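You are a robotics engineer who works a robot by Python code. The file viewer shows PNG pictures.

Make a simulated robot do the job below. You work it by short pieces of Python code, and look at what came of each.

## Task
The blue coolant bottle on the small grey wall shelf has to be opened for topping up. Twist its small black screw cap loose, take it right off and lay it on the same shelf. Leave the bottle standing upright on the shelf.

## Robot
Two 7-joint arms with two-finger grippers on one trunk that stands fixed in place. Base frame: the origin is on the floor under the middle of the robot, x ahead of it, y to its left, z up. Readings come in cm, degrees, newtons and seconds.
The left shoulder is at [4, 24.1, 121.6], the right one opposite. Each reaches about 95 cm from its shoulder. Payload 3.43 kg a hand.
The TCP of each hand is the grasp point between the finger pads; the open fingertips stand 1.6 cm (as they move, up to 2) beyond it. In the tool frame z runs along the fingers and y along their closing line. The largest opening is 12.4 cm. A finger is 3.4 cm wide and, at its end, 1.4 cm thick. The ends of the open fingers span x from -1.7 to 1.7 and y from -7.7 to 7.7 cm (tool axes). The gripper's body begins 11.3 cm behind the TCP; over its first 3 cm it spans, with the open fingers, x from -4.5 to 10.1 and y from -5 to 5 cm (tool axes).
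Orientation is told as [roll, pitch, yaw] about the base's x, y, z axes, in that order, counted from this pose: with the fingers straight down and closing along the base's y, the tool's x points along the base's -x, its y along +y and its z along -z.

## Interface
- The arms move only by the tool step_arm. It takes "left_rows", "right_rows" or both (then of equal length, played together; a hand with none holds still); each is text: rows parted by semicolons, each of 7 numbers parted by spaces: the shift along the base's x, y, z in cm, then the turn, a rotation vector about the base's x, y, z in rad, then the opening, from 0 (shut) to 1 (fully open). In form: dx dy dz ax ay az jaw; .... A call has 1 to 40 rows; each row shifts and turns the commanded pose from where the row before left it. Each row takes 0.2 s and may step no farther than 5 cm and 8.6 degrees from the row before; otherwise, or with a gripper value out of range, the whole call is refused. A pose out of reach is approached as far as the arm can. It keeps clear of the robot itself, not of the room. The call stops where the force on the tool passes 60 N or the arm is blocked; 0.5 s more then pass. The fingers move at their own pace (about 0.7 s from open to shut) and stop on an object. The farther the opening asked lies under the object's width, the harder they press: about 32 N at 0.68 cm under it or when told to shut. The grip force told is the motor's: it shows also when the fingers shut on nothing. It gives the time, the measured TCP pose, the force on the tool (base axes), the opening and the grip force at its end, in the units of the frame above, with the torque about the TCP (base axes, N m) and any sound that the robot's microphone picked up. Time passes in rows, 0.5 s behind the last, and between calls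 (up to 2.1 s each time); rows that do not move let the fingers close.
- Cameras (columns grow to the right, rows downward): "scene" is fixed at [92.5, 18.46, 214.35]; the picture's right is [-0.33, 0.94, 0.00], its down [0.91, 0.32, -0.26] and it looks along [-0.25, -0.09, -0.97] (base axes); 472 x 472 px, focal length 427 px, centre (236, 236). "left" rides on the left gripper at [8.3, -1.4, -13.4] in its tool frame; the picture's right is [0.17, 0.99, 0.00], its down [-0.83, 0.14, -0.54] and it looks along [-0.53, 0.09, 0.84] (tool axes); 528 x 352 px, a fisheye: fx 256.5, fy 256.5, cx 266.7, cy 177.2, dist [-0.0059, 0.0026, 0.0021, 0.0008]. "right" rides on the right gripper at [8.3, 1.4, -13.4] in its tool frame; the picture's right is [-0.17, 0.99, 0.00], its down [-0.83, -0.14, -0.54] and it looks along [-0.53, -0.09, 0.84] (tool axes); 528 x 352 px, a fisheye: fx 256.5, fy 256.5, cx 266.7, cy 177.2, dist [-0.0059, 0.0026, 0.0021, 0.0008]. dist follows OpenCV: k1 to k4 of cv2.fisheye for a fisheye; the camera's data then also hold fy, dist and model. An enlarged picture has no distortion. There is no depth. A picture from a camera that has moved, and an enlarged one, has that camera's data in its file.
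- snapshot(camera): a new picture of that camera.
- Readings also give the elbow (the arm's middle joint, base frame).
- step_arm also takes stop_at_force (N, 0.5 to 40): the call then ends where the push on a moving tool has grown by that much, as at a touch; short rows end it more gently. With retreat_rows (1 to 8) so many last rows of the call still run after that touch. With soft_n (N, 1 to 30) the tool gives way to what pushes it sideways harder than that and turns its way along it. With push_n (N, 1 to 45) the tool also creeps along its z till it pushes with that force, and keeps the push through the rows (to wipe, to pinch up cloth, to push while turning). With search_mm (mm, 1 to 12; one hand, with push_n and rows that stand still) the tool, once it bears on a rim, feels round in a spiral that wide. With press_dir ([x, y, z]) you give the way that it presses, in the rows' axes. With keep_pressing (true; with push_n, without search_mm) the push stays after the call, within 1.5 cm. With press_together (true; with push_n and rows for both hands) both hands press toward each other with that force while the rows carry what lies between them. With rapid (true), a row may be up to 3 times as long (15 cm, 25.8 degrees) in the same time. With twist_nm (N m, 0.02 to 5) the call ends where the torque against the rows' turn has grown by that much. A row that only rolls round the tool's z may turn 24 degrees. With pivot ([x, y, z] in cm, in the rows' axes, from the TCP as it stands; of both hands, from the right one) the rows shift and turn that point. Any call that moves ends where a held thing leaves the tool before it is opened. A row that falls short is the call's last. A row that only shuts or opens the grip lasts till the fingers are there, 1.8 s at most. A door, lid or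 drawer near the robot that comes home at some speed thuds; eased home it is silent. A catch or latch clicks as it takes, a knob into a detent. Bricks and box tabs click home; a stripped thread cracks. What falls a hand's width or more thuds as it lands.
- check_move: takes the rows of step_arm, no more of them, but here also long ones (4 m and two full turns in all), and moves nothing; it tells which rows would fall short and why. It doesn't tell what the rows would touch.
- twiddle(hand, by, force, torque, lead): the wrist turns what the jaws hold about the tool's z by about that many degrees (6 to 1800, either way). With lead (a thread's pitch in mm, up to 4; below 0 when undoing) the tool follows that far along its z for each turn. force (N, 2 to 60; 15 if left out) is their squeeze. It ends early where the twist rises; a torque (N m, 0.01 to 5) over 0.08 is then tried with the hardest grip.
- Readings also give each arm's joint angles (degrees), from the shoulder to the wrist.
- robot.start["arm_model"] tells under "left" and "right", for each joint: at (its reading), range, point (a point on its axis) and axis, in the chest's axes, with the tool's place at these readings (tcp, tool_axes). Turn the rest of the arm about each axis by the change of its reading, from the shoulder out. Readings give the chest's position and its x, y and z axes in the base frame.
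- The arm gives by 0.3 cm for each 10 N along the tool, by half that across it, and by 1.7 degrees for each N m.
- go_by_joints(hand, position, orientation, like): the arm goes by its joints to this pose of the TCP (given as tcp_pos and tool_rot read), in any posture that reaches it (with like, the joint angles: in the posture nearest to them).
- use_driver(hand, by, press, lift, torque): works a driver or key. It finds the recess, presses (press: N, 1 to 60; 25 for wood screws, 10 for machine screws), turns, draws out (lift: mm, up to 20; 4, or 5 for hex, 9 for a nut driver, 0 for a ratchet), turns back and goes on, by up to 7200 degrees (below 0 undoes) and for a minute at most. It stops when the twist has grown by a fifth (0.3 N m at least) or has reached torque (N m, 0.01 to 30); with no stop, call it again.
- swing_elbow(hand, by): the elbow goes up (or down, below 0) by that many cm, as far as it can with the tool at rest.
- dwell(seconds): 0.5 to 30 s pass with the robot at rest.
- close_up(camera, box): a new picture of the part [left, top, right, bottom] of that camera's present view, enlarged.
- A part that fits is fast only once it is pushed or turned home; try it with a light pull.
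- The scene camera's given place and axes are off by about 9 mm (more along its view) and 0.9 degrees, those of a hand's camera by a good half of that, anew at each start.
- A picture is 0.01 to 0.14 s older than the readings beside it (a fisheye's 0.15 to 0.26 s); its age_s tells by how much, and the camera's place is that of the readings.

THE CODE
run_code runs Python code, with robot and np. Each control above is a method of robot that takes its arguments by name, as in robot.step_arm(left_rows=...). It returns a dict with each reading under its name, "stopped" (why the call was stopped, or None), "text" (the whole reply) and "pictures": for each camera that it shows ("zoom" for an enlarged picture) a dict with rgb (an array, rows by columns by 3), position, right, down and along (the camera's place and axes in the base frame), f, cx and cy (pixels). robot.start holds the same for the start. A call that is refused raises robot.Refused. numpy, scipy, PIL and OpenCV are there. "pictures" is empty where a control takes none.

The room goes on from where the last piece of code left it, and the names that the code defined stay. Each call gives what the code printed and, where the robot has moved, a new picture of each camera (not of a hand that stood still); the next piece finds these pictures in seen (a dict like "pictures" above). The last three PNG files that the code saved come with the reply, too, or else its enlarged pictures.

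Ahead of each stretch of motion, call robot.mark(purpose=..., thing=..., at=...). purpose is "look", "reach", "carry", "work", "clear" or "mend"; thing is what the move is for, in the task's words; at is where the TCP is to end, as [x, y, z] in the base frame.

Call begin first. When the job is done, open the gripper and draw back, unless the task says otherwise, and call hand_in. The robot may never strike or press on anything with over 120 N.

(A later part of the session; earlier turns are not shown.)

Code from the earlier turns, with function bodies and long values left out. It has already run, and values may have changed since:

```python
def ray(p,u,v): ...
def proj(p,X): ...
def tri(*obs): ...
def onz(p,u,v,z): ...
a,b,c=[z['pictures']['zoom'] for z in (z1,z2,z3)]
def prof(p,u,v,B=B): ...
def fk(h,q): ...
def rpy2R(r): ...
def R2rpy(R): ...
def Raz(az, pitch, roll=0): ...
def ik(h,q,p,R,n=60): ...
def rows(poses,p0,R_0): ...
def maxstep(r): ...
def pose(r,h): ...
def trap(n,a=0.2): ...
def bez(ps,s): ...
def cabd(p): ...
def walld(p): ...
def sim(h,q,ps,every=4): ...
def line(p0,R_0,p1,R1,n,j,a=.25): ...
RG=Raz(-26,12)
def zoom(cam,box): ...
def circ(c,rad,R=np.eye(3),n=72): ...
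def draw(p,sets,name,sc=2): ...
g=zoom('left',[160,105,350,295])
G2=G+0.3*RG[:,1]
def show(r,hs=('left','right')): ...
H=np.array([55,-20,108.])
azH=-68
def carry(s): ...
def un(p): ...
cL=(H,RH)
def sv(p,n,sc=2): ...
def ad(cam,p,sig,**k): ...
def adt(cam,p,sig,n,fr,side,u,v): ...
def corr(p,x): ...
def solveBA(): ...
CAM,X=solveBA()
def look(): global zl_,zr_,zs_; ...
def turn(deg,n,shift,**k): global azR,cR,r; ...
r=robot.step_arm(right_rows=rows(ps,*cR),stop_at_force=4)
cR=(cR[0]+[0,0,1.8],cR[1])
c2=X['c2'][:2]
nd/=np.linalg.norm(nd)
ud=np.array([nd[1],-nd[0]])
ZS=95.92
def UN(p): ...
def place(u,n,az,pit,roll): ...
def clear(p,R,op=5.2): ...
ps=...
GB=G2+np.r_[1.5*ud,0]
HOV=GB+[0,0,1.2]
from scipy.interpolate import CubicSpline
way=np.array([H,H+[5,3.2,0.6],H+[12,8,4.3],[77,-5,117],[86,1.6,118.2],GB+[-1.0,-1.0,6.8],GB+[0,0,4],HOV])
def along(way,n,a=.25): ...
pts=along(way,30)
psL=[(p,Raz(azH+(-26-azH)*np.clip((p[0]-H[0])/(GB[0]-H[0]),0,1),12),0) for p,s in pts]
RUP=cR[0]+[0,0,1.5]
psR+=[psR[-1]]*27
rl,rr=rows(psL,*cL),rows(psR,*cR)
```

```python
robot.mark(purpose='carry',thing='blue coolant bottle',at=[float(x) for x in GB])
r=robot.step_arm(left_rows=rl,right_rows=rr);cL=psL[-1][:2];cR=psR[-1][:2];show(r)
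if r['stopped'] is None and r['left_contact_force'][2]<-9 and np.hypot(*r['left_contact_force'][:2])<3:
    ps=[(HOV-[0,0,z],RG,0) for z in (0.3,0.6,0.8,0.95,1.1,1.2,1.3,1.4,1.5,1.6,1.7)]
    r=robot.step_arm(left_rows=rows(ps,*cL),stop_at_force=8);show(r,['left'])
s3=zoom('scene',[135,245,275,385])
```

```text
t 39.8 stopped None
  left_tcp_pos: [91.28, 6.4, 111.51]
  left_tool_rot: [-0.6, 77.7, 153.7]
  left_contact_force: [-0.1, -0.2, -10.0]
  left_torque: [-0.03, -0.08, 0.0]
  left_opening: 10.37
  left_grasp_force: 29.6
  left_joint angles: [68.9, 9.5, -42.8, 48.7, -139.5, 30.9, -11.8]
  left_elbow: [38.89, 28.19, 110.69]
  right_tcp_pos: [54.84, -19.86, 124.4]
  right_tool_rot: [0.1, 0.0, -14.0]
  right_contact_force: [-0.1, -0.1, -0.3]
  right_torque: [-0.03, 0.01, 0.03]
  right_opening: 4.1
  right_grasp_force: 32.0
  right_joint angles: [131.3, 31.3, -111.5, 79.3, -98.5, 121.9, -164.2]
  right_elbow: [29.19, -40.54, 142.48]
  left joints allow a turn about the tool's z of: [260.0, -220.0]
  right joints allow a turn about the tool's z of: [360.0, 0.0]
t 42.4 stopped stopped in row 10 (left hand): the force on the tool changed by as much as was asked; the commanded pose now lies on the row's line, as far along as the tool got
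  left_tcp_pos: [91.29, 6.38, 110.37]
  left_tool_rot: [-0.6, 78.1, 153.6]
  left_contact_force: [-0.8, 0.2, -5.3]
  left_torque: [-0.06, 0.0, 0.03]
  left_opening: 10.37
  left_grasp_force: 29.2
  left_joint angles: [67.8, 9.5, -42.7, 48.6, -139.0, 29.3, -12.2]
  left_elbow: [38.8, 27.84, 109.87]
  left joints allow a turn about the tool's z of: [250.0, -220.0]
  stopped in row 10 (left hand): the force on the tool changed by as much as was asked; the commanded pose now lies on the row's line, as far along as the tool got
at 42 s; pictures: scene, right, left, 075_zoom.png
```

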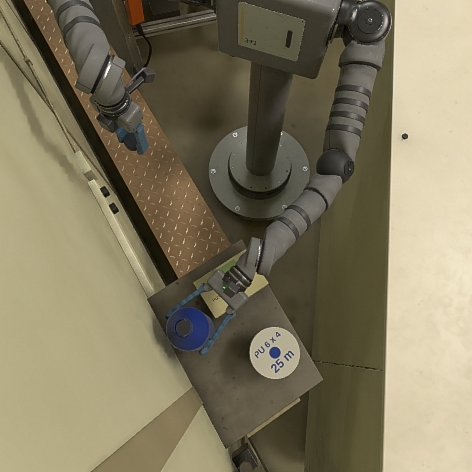

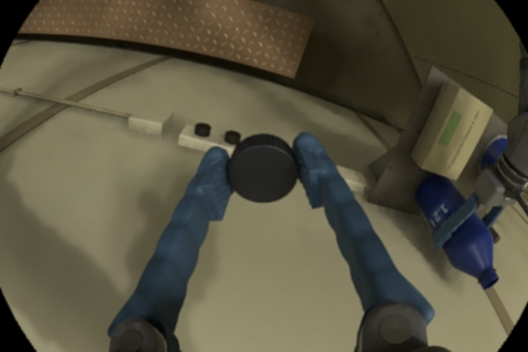

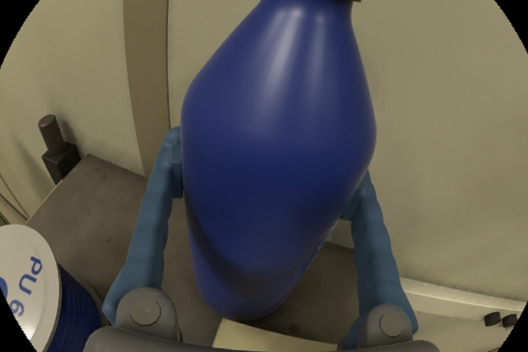

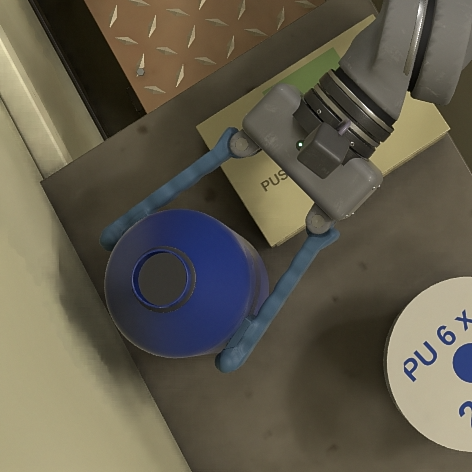

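```python
pl,Rl=pose(r,'left');cL=(pl,RG)
robot.mark(purpose='clear',thing='blue coolant bottle',at=[float(x) for x in pl])
p1=pl-[0,0,0.12]
r=robot.step_arm(left_rows=rows([(p1,RG,0),(p1,RG,0.84),(p1,RG,0.92),(p1,RG,1)],*cL));cL=(p1,RG);show(r,['left'])
PARK=np.array([83,13,135.])
psL=[(bez([p1,p1-6*RG[:,2]+[0,0,11],PARK],s),RG,1) for s in trap(14,.3)]
sim('left',r['left_joint angles'],psL,2)
AZ,PIT=25,57
PC,RC=place(4.6,6.4,AZ,PIT,360);print(PC,clear(PC,RC))
PH=PC+[0,0,2.0]
psR=[(bez([cR[0],cR[0]+[12,8,-3],PC+[-3,-1.5,11],PH],s),Raz(-13.7+(AZ+13.7)*s2,90+(PIT-90)*s2,180+180*s2),0) for s,s2 in zip(trap(28,.25),np.r_[trap(22,.15),[1]*6])]
sim('right',r['right_joint angles'],psR,3)
print([clear(p,R,4.1).round(1).tolist() for p,R,_ in psR[10::2]])
psL+=[psL[-1]]*14
rl,rr=rows(psL,*cL),rows(psR,*cR);print(maxstep(rl),maxstep(rr))
print(robot.check_move(left_rows=rows(psL+psL[-1:],*cL),right_rows=rows(psR+[(PC-[0,0,.4],RC,0)],*cR))['text'])
```

```text
t 43.6 stopped None
  left_tcp_pos: [91.3, 6.26, 110.31]
  left_tool_rot: [1.2, 77.9, 155.4]
  left_contact_force: [0.2, 0.5, -0.6]
  left_mean force: [0.09, 0.07, -0.49]
  left_torque: [0.0, 0.01, -0.01]
  left_opening: 12.4
  left_grasp_force: 0.1
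  left_joint angles: [67.9, 9.3, -42.7, 48.2, -138.6, 29.4, -12.3]
  left_elbow: [38.8, 27.76, 109.8]
  left joints allow a turn about the tool's z of: [250.0, -220.0]
1 [ 90.8   6.6 111.4] [  68.   11.  -43.   51. -140.   31.  -11.] 0.0 elb [ 39.  29. 110.] wr [ 69.  17. 117.] cab 13.4 wall 62.0
3 [ 89.3   7.4 115. ] [  69.   14.  -43.   58. -145.   38.   -7.] 0.0 elb [ 38.  31. 110.] wr [ 68.  18. 120.] cab 11.4 wall 63.4
5 [ 87.4   8.7 120. ] [  71.   17.  -43.   65. -147.   45.   -4.] 0.0 elb [ 38.  33. 112.] wr [ 66.  19. 125.] cab 9.5 wall 64.9
7 [ 85.8  10.  125.1] [  75.   20.  -43.   70. -147.   51.   -3.] 0.0 elb [ 38.  35. 114.] wr [ 64.  21. 130.] cab 8.7 wall 66.0
9 [ 84.3  11.5 130.2] [  79.   22.  -43.   72. -146.   57.   -4.] 0.0 elb [ 38.  36. 117.] wr [ 63.  22. 135.] cab 9.4 wall 66.9
11 [ 83.3  12.6 133.8] [  82.   24.  -43.   72. -144.   60.   -6.] 0.0 elb [ 38.  37. 119.] wr [ 62.  23. 139.] cab 10.8 wall 67.4
13 [ 83.  13. 135.] [  84.   24.  -43.   72. -144.   61.   -6.] 0.0 elb [ 38.  37. 120.] wr [ 61.  24. 140.] cab 11.3 wall 67.5
[84.   -2.2  98.31] [ 1.38  2.16  1.45 -0.13]
2 [ 55.9 -19.2 124.2] [ 130.   30. -110.   79. -100.  120. -152.] 0.0 elb [ 30. -40. 142.] wr [ 55. -19. 149.] cab 85.0 wall 23.9
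5 [ 59.3 -17.  123. ] [ 127.   28. -107.   77. -103.  114. -125.] 0.0 elb [ 32. -39. 141.] wr [ 56. -17. 147.] cab 83.5 wall 23.6
8 [ 64.4 -13.7 120.5] [ 120.   23. -104.   72. -107.  107.  -99.] 0.0 elb [ 34. -36. 139.] wr [ 59. -14. 144.] cab 80.6 wall 23.3
11 [ 69.6 -10.5 117.2] [ 113.   19. -100.   65. -111.   99.  -73.] 0.0 elb [ 37. -33. 135.] wr [ 62. -12. 140.] cab 77.5 wall 23.2
14 [ 74.3  -7.7 113.3] [ 106.   15.  -96.   59. -114.   91.  -48.] 0.0 elb [ 39. -31. 131.] wr [ 65. -10. 136.] cab 74.5 wall 23.3
17 [ 78.4  -5.3 109.2] [  99.   12.  -91.   52. -117.   81.  -24.] 0.0 elb [ 40. -28. 127.] wr [ 67.  -9. 131.] cab 71.5 wall 23.8
20 [ 81.6  -3.5 105. ] [  92.    7.  -86.   42. -118.   73.  -10.] 0.0 elb [ 41. -26. 123.] wr [ 70.  -9. 126.] cab 68.2 wall 25.2
23 [ 83.4  -2.5 101.8] [  89.    1.  -85.   30. -116.   69.  -15.] 0.0 elb [ 41. -21. 121.] wr [ 71.  -8. 122.] cab 63.8 wall 27.9
26 [ 84.   -2.2 100.4] [  88.   -3.  -84.   22. -115.   68.  -18.] 0.01 elb [ 40. -19. 121.] wr [ 72.  -8. 121.] cab 61.5 wall 29.5
27 [ 84.   -2.2 100.3] [  88.   -3.  -84.   22. -115.   68.  -19.] 0.0 elb [ 40. -19. 121.] wr [ 72.  -8. 121.] cab 61.3 wall 29.7
[[21.3, 9.2, 18.8, 19.6], [18.1, 7.7, 14.3, 16.9], [13.3, 6.5, 10.3, 14.1], [9.1, 5.7, 7.7, 11.5], [5.7, 4.6, 6.3, 9.0], [2.8, 3.6, 4.2, 6.5], [2.3, 3.1, 2.6, 4.2], [2.2, 2.8, 1.8, 2.7], [2.1, 2.7, 1.5, 2.0]]
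(28, np.float64(2.7541011237788635), np.float64(0.0)) (28, np.float64(2.293397915757316), np.float64(8.077574317422945))
every row is in reach
at 44 s; pictures: scene, left
```

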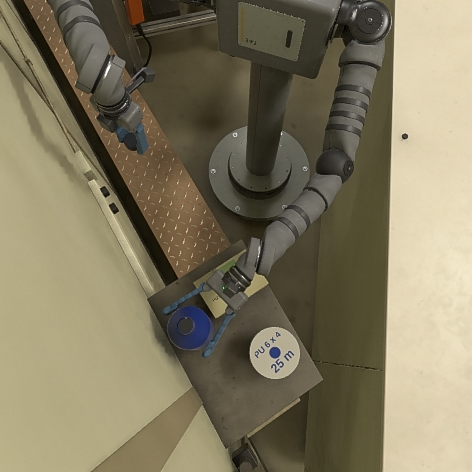

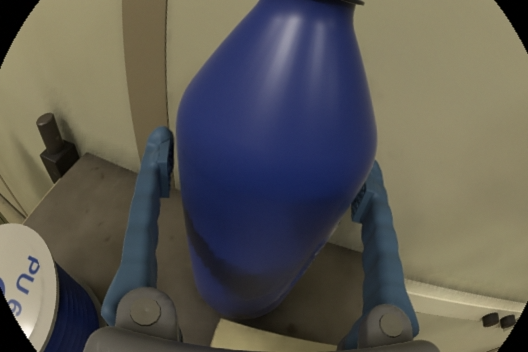

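```python
def plane(p,a1,a2):
    o,d1=ray(p,*a1);_,d2=ray(p,*a2);n=np.cross(d1,d2);return n/np.linalg.norm(n),o
n1,o1=plane(corr(g,CAM['l']),(216/2,551/2),(173/2,0));n2,o2=plane(corr(a,CAM['s']),(325/2,722/2),(188/2,944/2))
wd=[]
for z in (96,110,125):
    xy=np.linalg.solve([n1[:2],n2[:2]],[n1@o1-n1[2]*z,n2@o2-n2[2]*z]);print(z,xy,(xy-c2)@[-0.761,0.648])
n2,o2=plane(corr(a,CAM['s']),(286/2,655/2),(0,894/2))
for z in (96,110,125):
    xy=np.linalg.solve([n1[:2],n2[:2]],[n1@o1-n1[2]*z,n2@o2-n2[2]*z]);wd.append((xy-c2)@[-0.761,0.648]);print(z,xy,wd[-1])
if abs(wd[-1]-wd[0])<0.8:
    robot.mark(purpose='carry',thing='black screw cap',at=[float(x) for x in PC])
    r=robot.step_arm(left_rows=rl,right_rows=rr);cL=psL[-1][:2];cR=psR[-1][:2];show(r)
    s3=zoom('scene',[125,235,245,355]);zr4=zoom('right',[130,40,400,310]);zl4=zoom('left',[220,190,380,350])
```

```text
96 [161.63   1.51] -49.75698360861138
110 [162.16   1.41] -50.22204405826093
125 [162.72   1.31] -50.720323111456885
96 [104.33  10.66] -0.2241912236524851
110 [104.41  10.63] -0.29836809777166495
125 [104.49  10.61] -0.37784332004220034
t 49.6 stopped None
  left_tcp_pos: [83.0, 12.9, 134.91]
  left_tool_rot: [1.3, 77.9, 155.4]
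  left_contact_force: [-0.3, 0.8, 0.1]
  left_torque: [-0.01, 0.01, 0.0]
  left_opening: 12.4
  left_grasp_force: 0.0
  left_joint angles: [83.7, 23.9, -43.0, 71.7, -143.6, 60.8, -5.5]
  left_elbow: [38.54, 37.14, 119.99]
  right_tcp_pos: [83.98, -2.23, 100.41]
  right_tool_rot: [0.2, 33.2, -155.1]
  right_contact_force: [0.6, 0.1, 0.1]
  right_torque: [-0.01, -0.01, 0.03]
  right_opening: 4.1
  right_grasp_force: 31.9
  right_joint angles: [88.4, -2.5, -85.3, 23.2, -114.0, 67.2, -17.5]
  right_elbow: [40.44, -19.41, 120.84]
  left joints allow a turn about the tool's z of: [200.0, -190.0]
  right joints allow a turn about the tool's z of: [190.0, -150.0]
at 50 s; pictures: scene, right, left, 081_zoom.png, 082_zoom.png, 083_zoom.png
```

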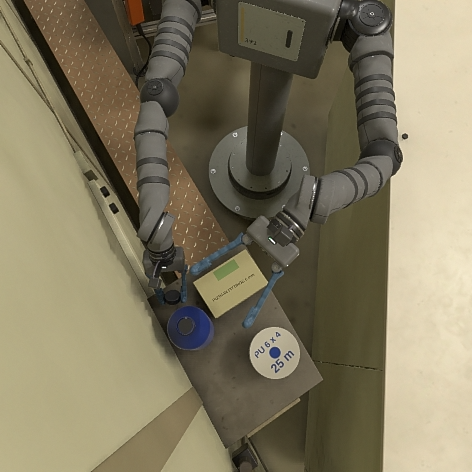

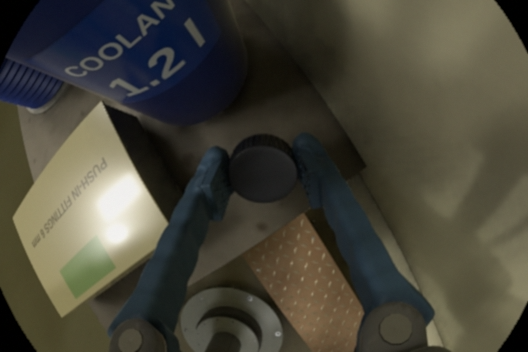

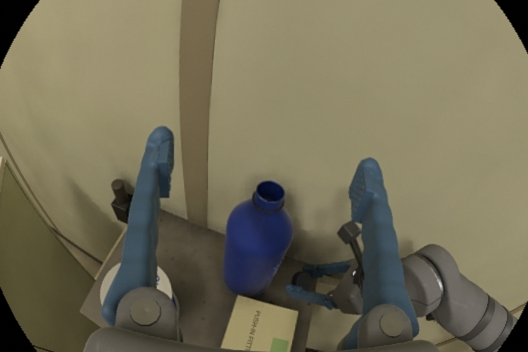

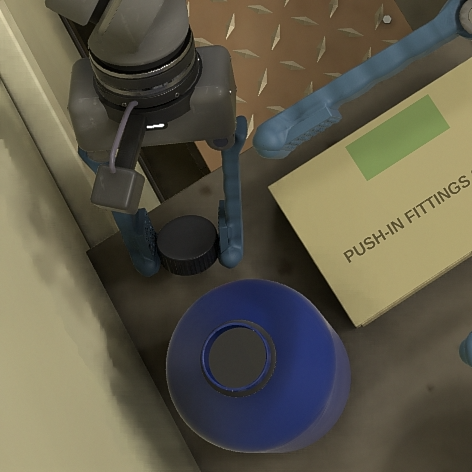

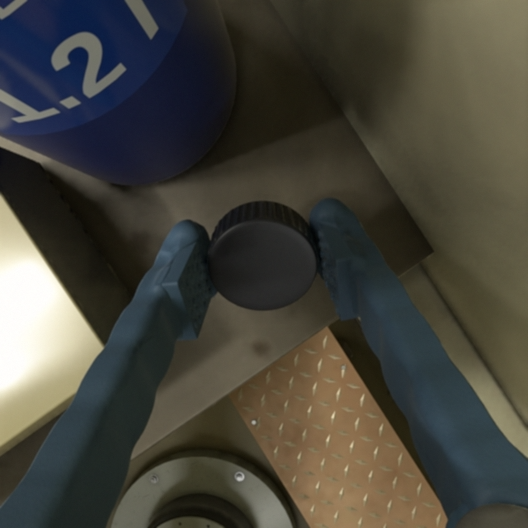

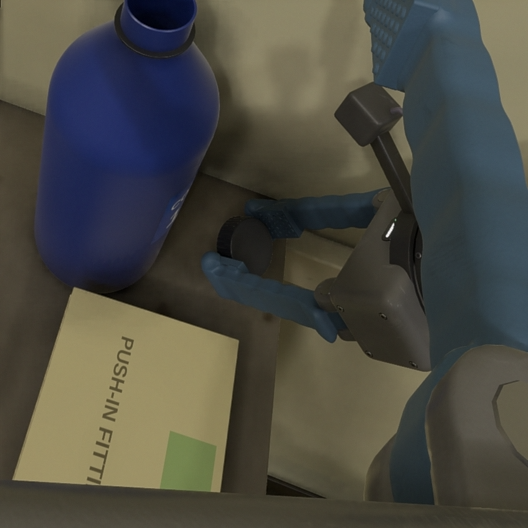

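```python
ps=[(PH-[0,0,z],RC,0) for z in (0.4,0.8,1.2,1.5,1.7,1.85,2.0,2.1,2.2,2.3,2.4,2.5,2.6,2.7,2.8)]
robot.mark(purpose='carry',thing='black screw cap',at=[float(x) for x in PC])
r=robot.step_arm(right_rows=rows(ps,*cR),stop_at_force=3);show(r,['right'])
s3=zoom('scene',[135,255,215,335]);zr4=zoom('right',[170,80,360,270]);zl4=zoom('left',[265,240,355,330])
```

```text
t 52.0 stopped stopped in row 9 (right hand): the force on the tool changed by as much as was asked; the commanded pose now lies on the row's line, as far along as the tool got
  right_tcp_pos: [84.03, -2.12, 98.46]
  right_tool_rot: [0.2, 33.2, -155.1]
  right_contact_force: [0.5, 0.0, 1.3]
  right_torque: [0.02, -0.02, 0.03]
  right_opening: 4.1
  right_grasp_force: 32.4
  right_joint angles: [86.9, -2.7, -85.4, 22.8, -114.0, 65.5, -17.1]
  right_elbow: [40.38, -19.22, 119.78]
  right joints allow a turn about the tool's z of: [200.0, -150.0]
  stopped in row 9 (right hand): the force on the tool changed by as much as was asked; the commanded pose now lies on the row's line, as far along as the tool got
at 52 s; pictures: scene, right, 086_zoom.png, 087_zoom.png, 088_zoom.png
```

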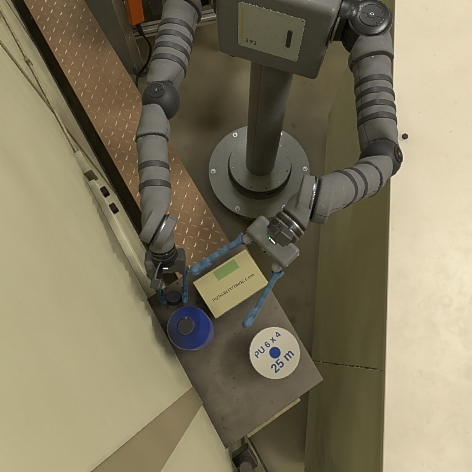

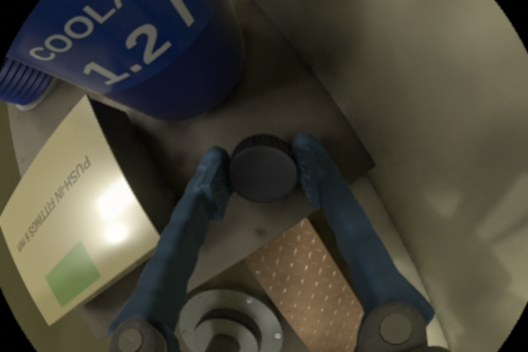

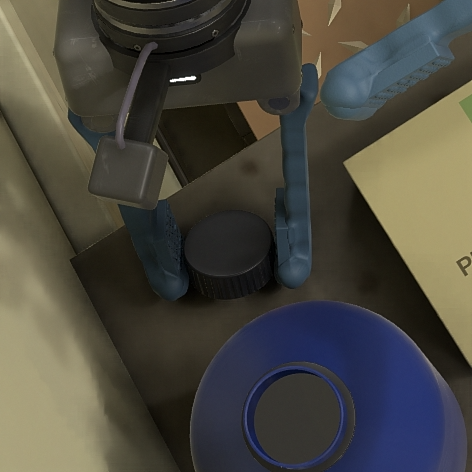

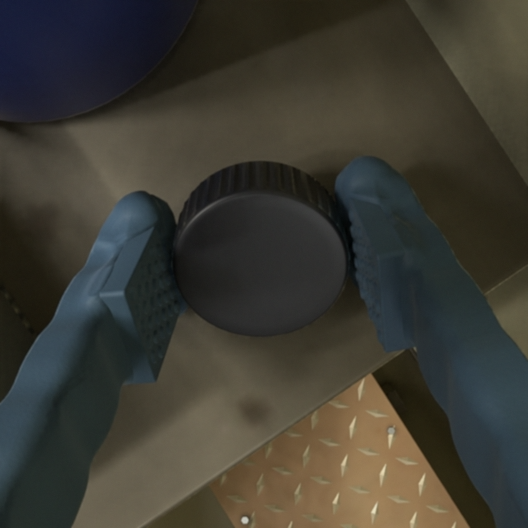

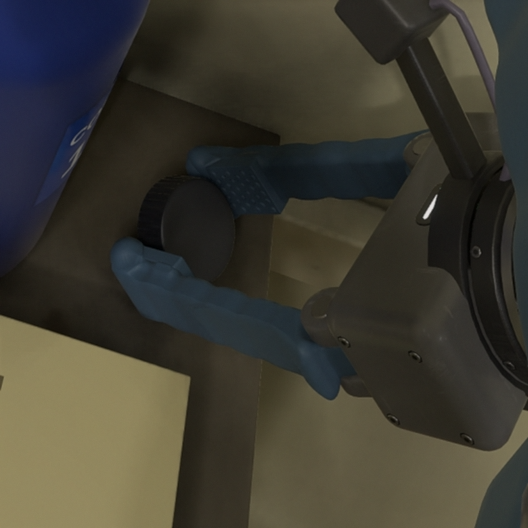

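```python
pr_,Rr=pose(r,'right');cR=(pr_,RC)
robot.mark(purpose='clear',thing='black screw cap',at=[float(x) for x in pr_])
r=robot.step_arm(right_rows=rows([(pr_,RC,j) for j in (0.31,0.34,0.37,0.41)],*cR));show(r,['right'])
s3=zoom('scene',[135,255,215,335]);zr4=zoom('right',[170,80,360,270]);zl4=zoom('left',[265,240,355,330])
```

```text
t 53.5 stopped None
  right_tcp_pos: [83.97, -2.35, 98.45]
  right_tool_rot: [-0.1, 33.2, -155.1]
  right_contact_force: [-0.2, -0.4, 0.1]
  right_mean force: [0.03, 0.02, 0.2]
  right_torque: [0.01, -0.01, 0.01]
  right_opening: 5.09
  right_grasp_force: 0.0
  right_joint angles: [86.9, -2.7, -85.3, 22.6, -113.8, 65.5, -17.4]
  right_elbow: [40.38, -19.22, 119.78]
  right joints allow a turn about the tool's z of: [200.0, -150.0]
at 54 s; pictures: scene, right, 091_zoom.png, 092_zoom.png, 093_zoom.png
```

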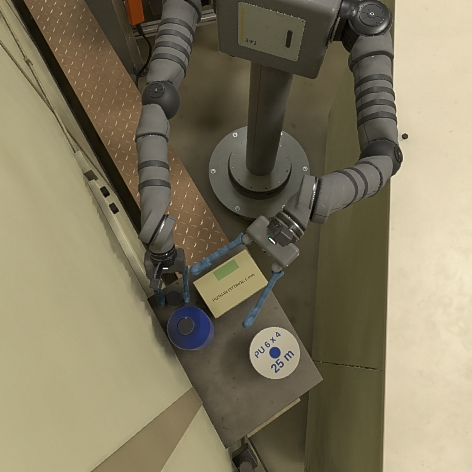

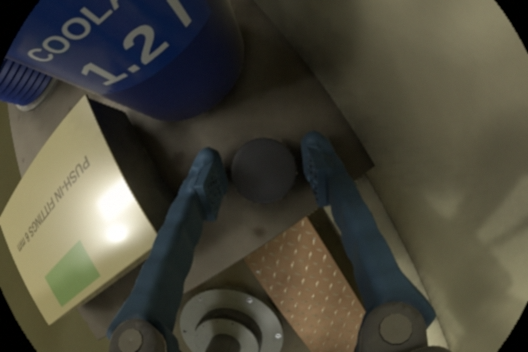

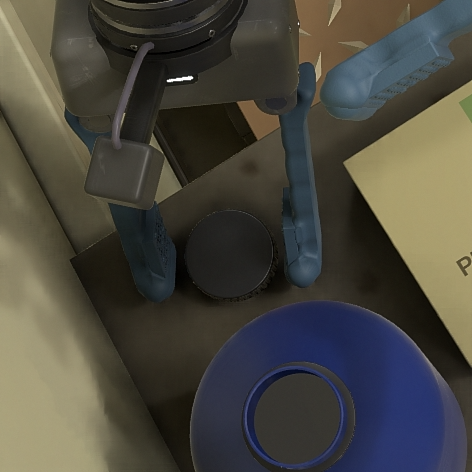

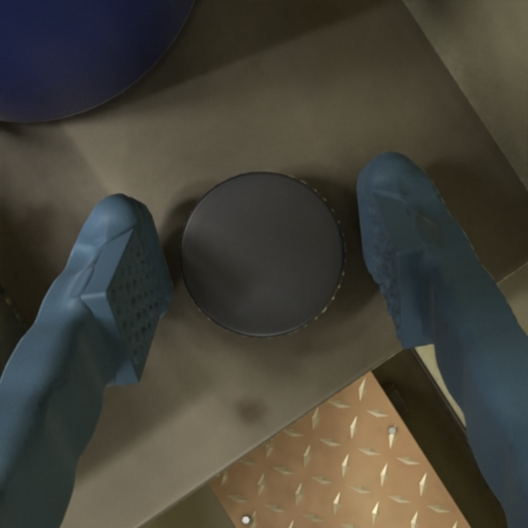

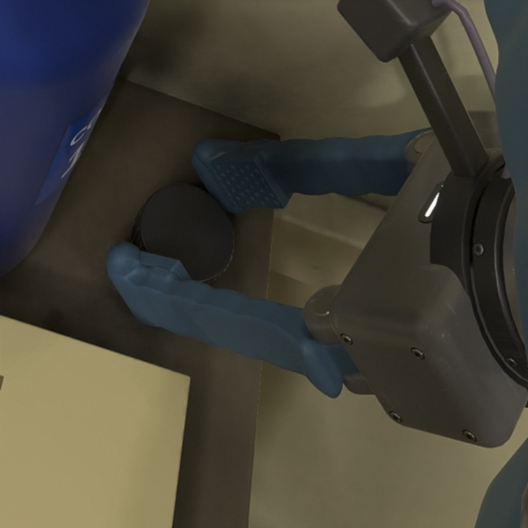

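```python
END=np.array([71,-9,112.]);p0=cR[0]
ss=trap(12,.3)
ps=[(bez([p0,p0+[-3,-1.6,7],END],s),RC,0.41+0.59*np.clip((s-0.6)/0.4,0,1)) for s in ss]
cl=np.array([clear(p,R,12.4*j) for p,R,j in ps]);print(cl.min(0))
rr=rows(ps,*cR);ck=robot.check_move(right_rows=rr)['text'];print(ck)
if ck.startswith('every') and cl[:,:3].min()>1:
    robot.mark(purpose='clear',thing='black screw cap',at=[float(x) for x in END])
    r=robot.step_arm(right_rows=rr);show(r)
s3=zoom('scene',[130,220,350,460]);zl4=zoom('left',[170,165,355,350])
```

```text
[1.41 2.29 1.5  0.25]
every row is in reach
t 56.5 stopped None
  left_tcp_pos: [83.0, 12.89, 134.9]
  left_tool_rot: [1.3, 77.9, 155.4]
  left_contact_force: [-0.5, 0.2, 0.6]
  left_torque: [0.02, -0.02, -0.01]
  left_opening: 12.4
  left_grasp_force: 0.1
  left_joint angles: [83.7, 23.9, -43.0, 71.7, -143.6, 60.8, -5.5]
  left_elbow: [38.54, 37.14, 119.99]
  right_tcp_pos: [70.99, -9.16, 111.96]
  right_tool_rot: [0.1, 32.8, -155.6]
  right_contact_force: [0.0, 0.3, -0.2]
  right_torque: [0.02, -0.01, -0.02]
  right_opening: 12.4
  right_grasp_force: 0.0
  right_joint angles: [101.0, 29.3, -89.6, 82.3, -120.9, 81.1, 8.2]
  right_elbow: [36.99, -39.15, 127.83]
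  right joints allow a turn about the tool's z of: [190.0, -180.0]
at 56 s; pictures: scene, right, 097_zoom.png, 098_zoom.png
```

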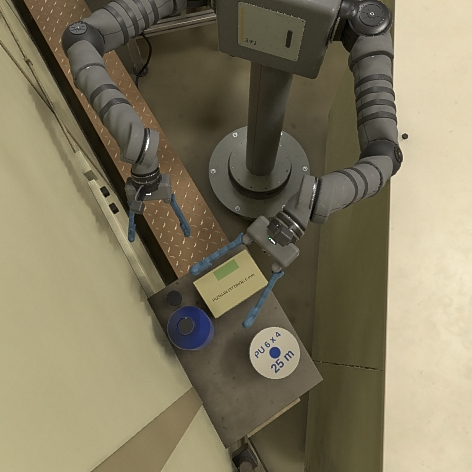

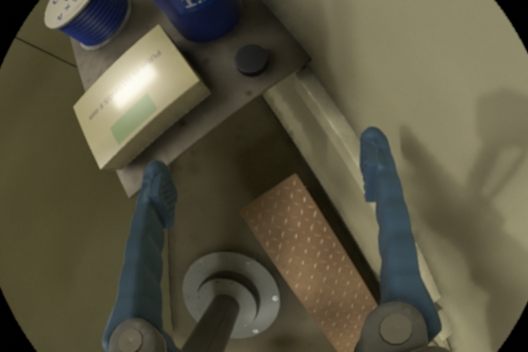

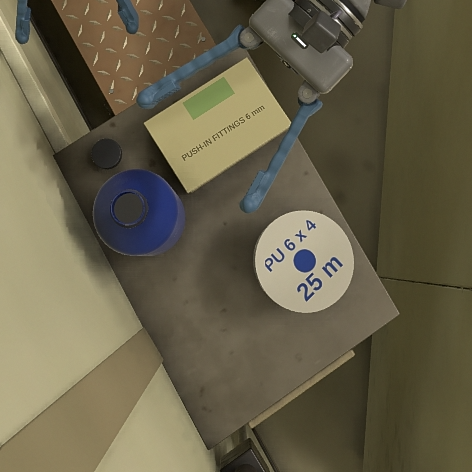

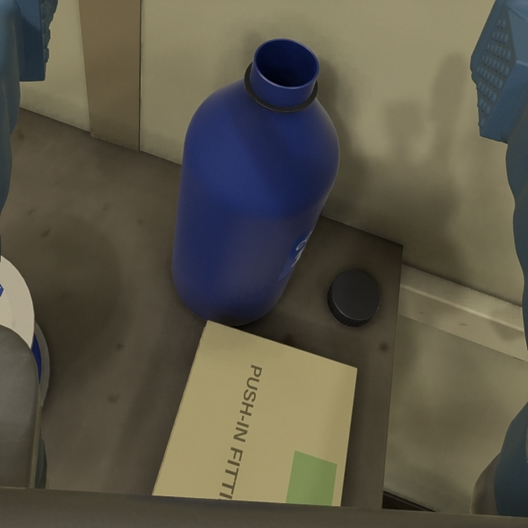

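Request:
hand_in()

```text
Handed in.
```

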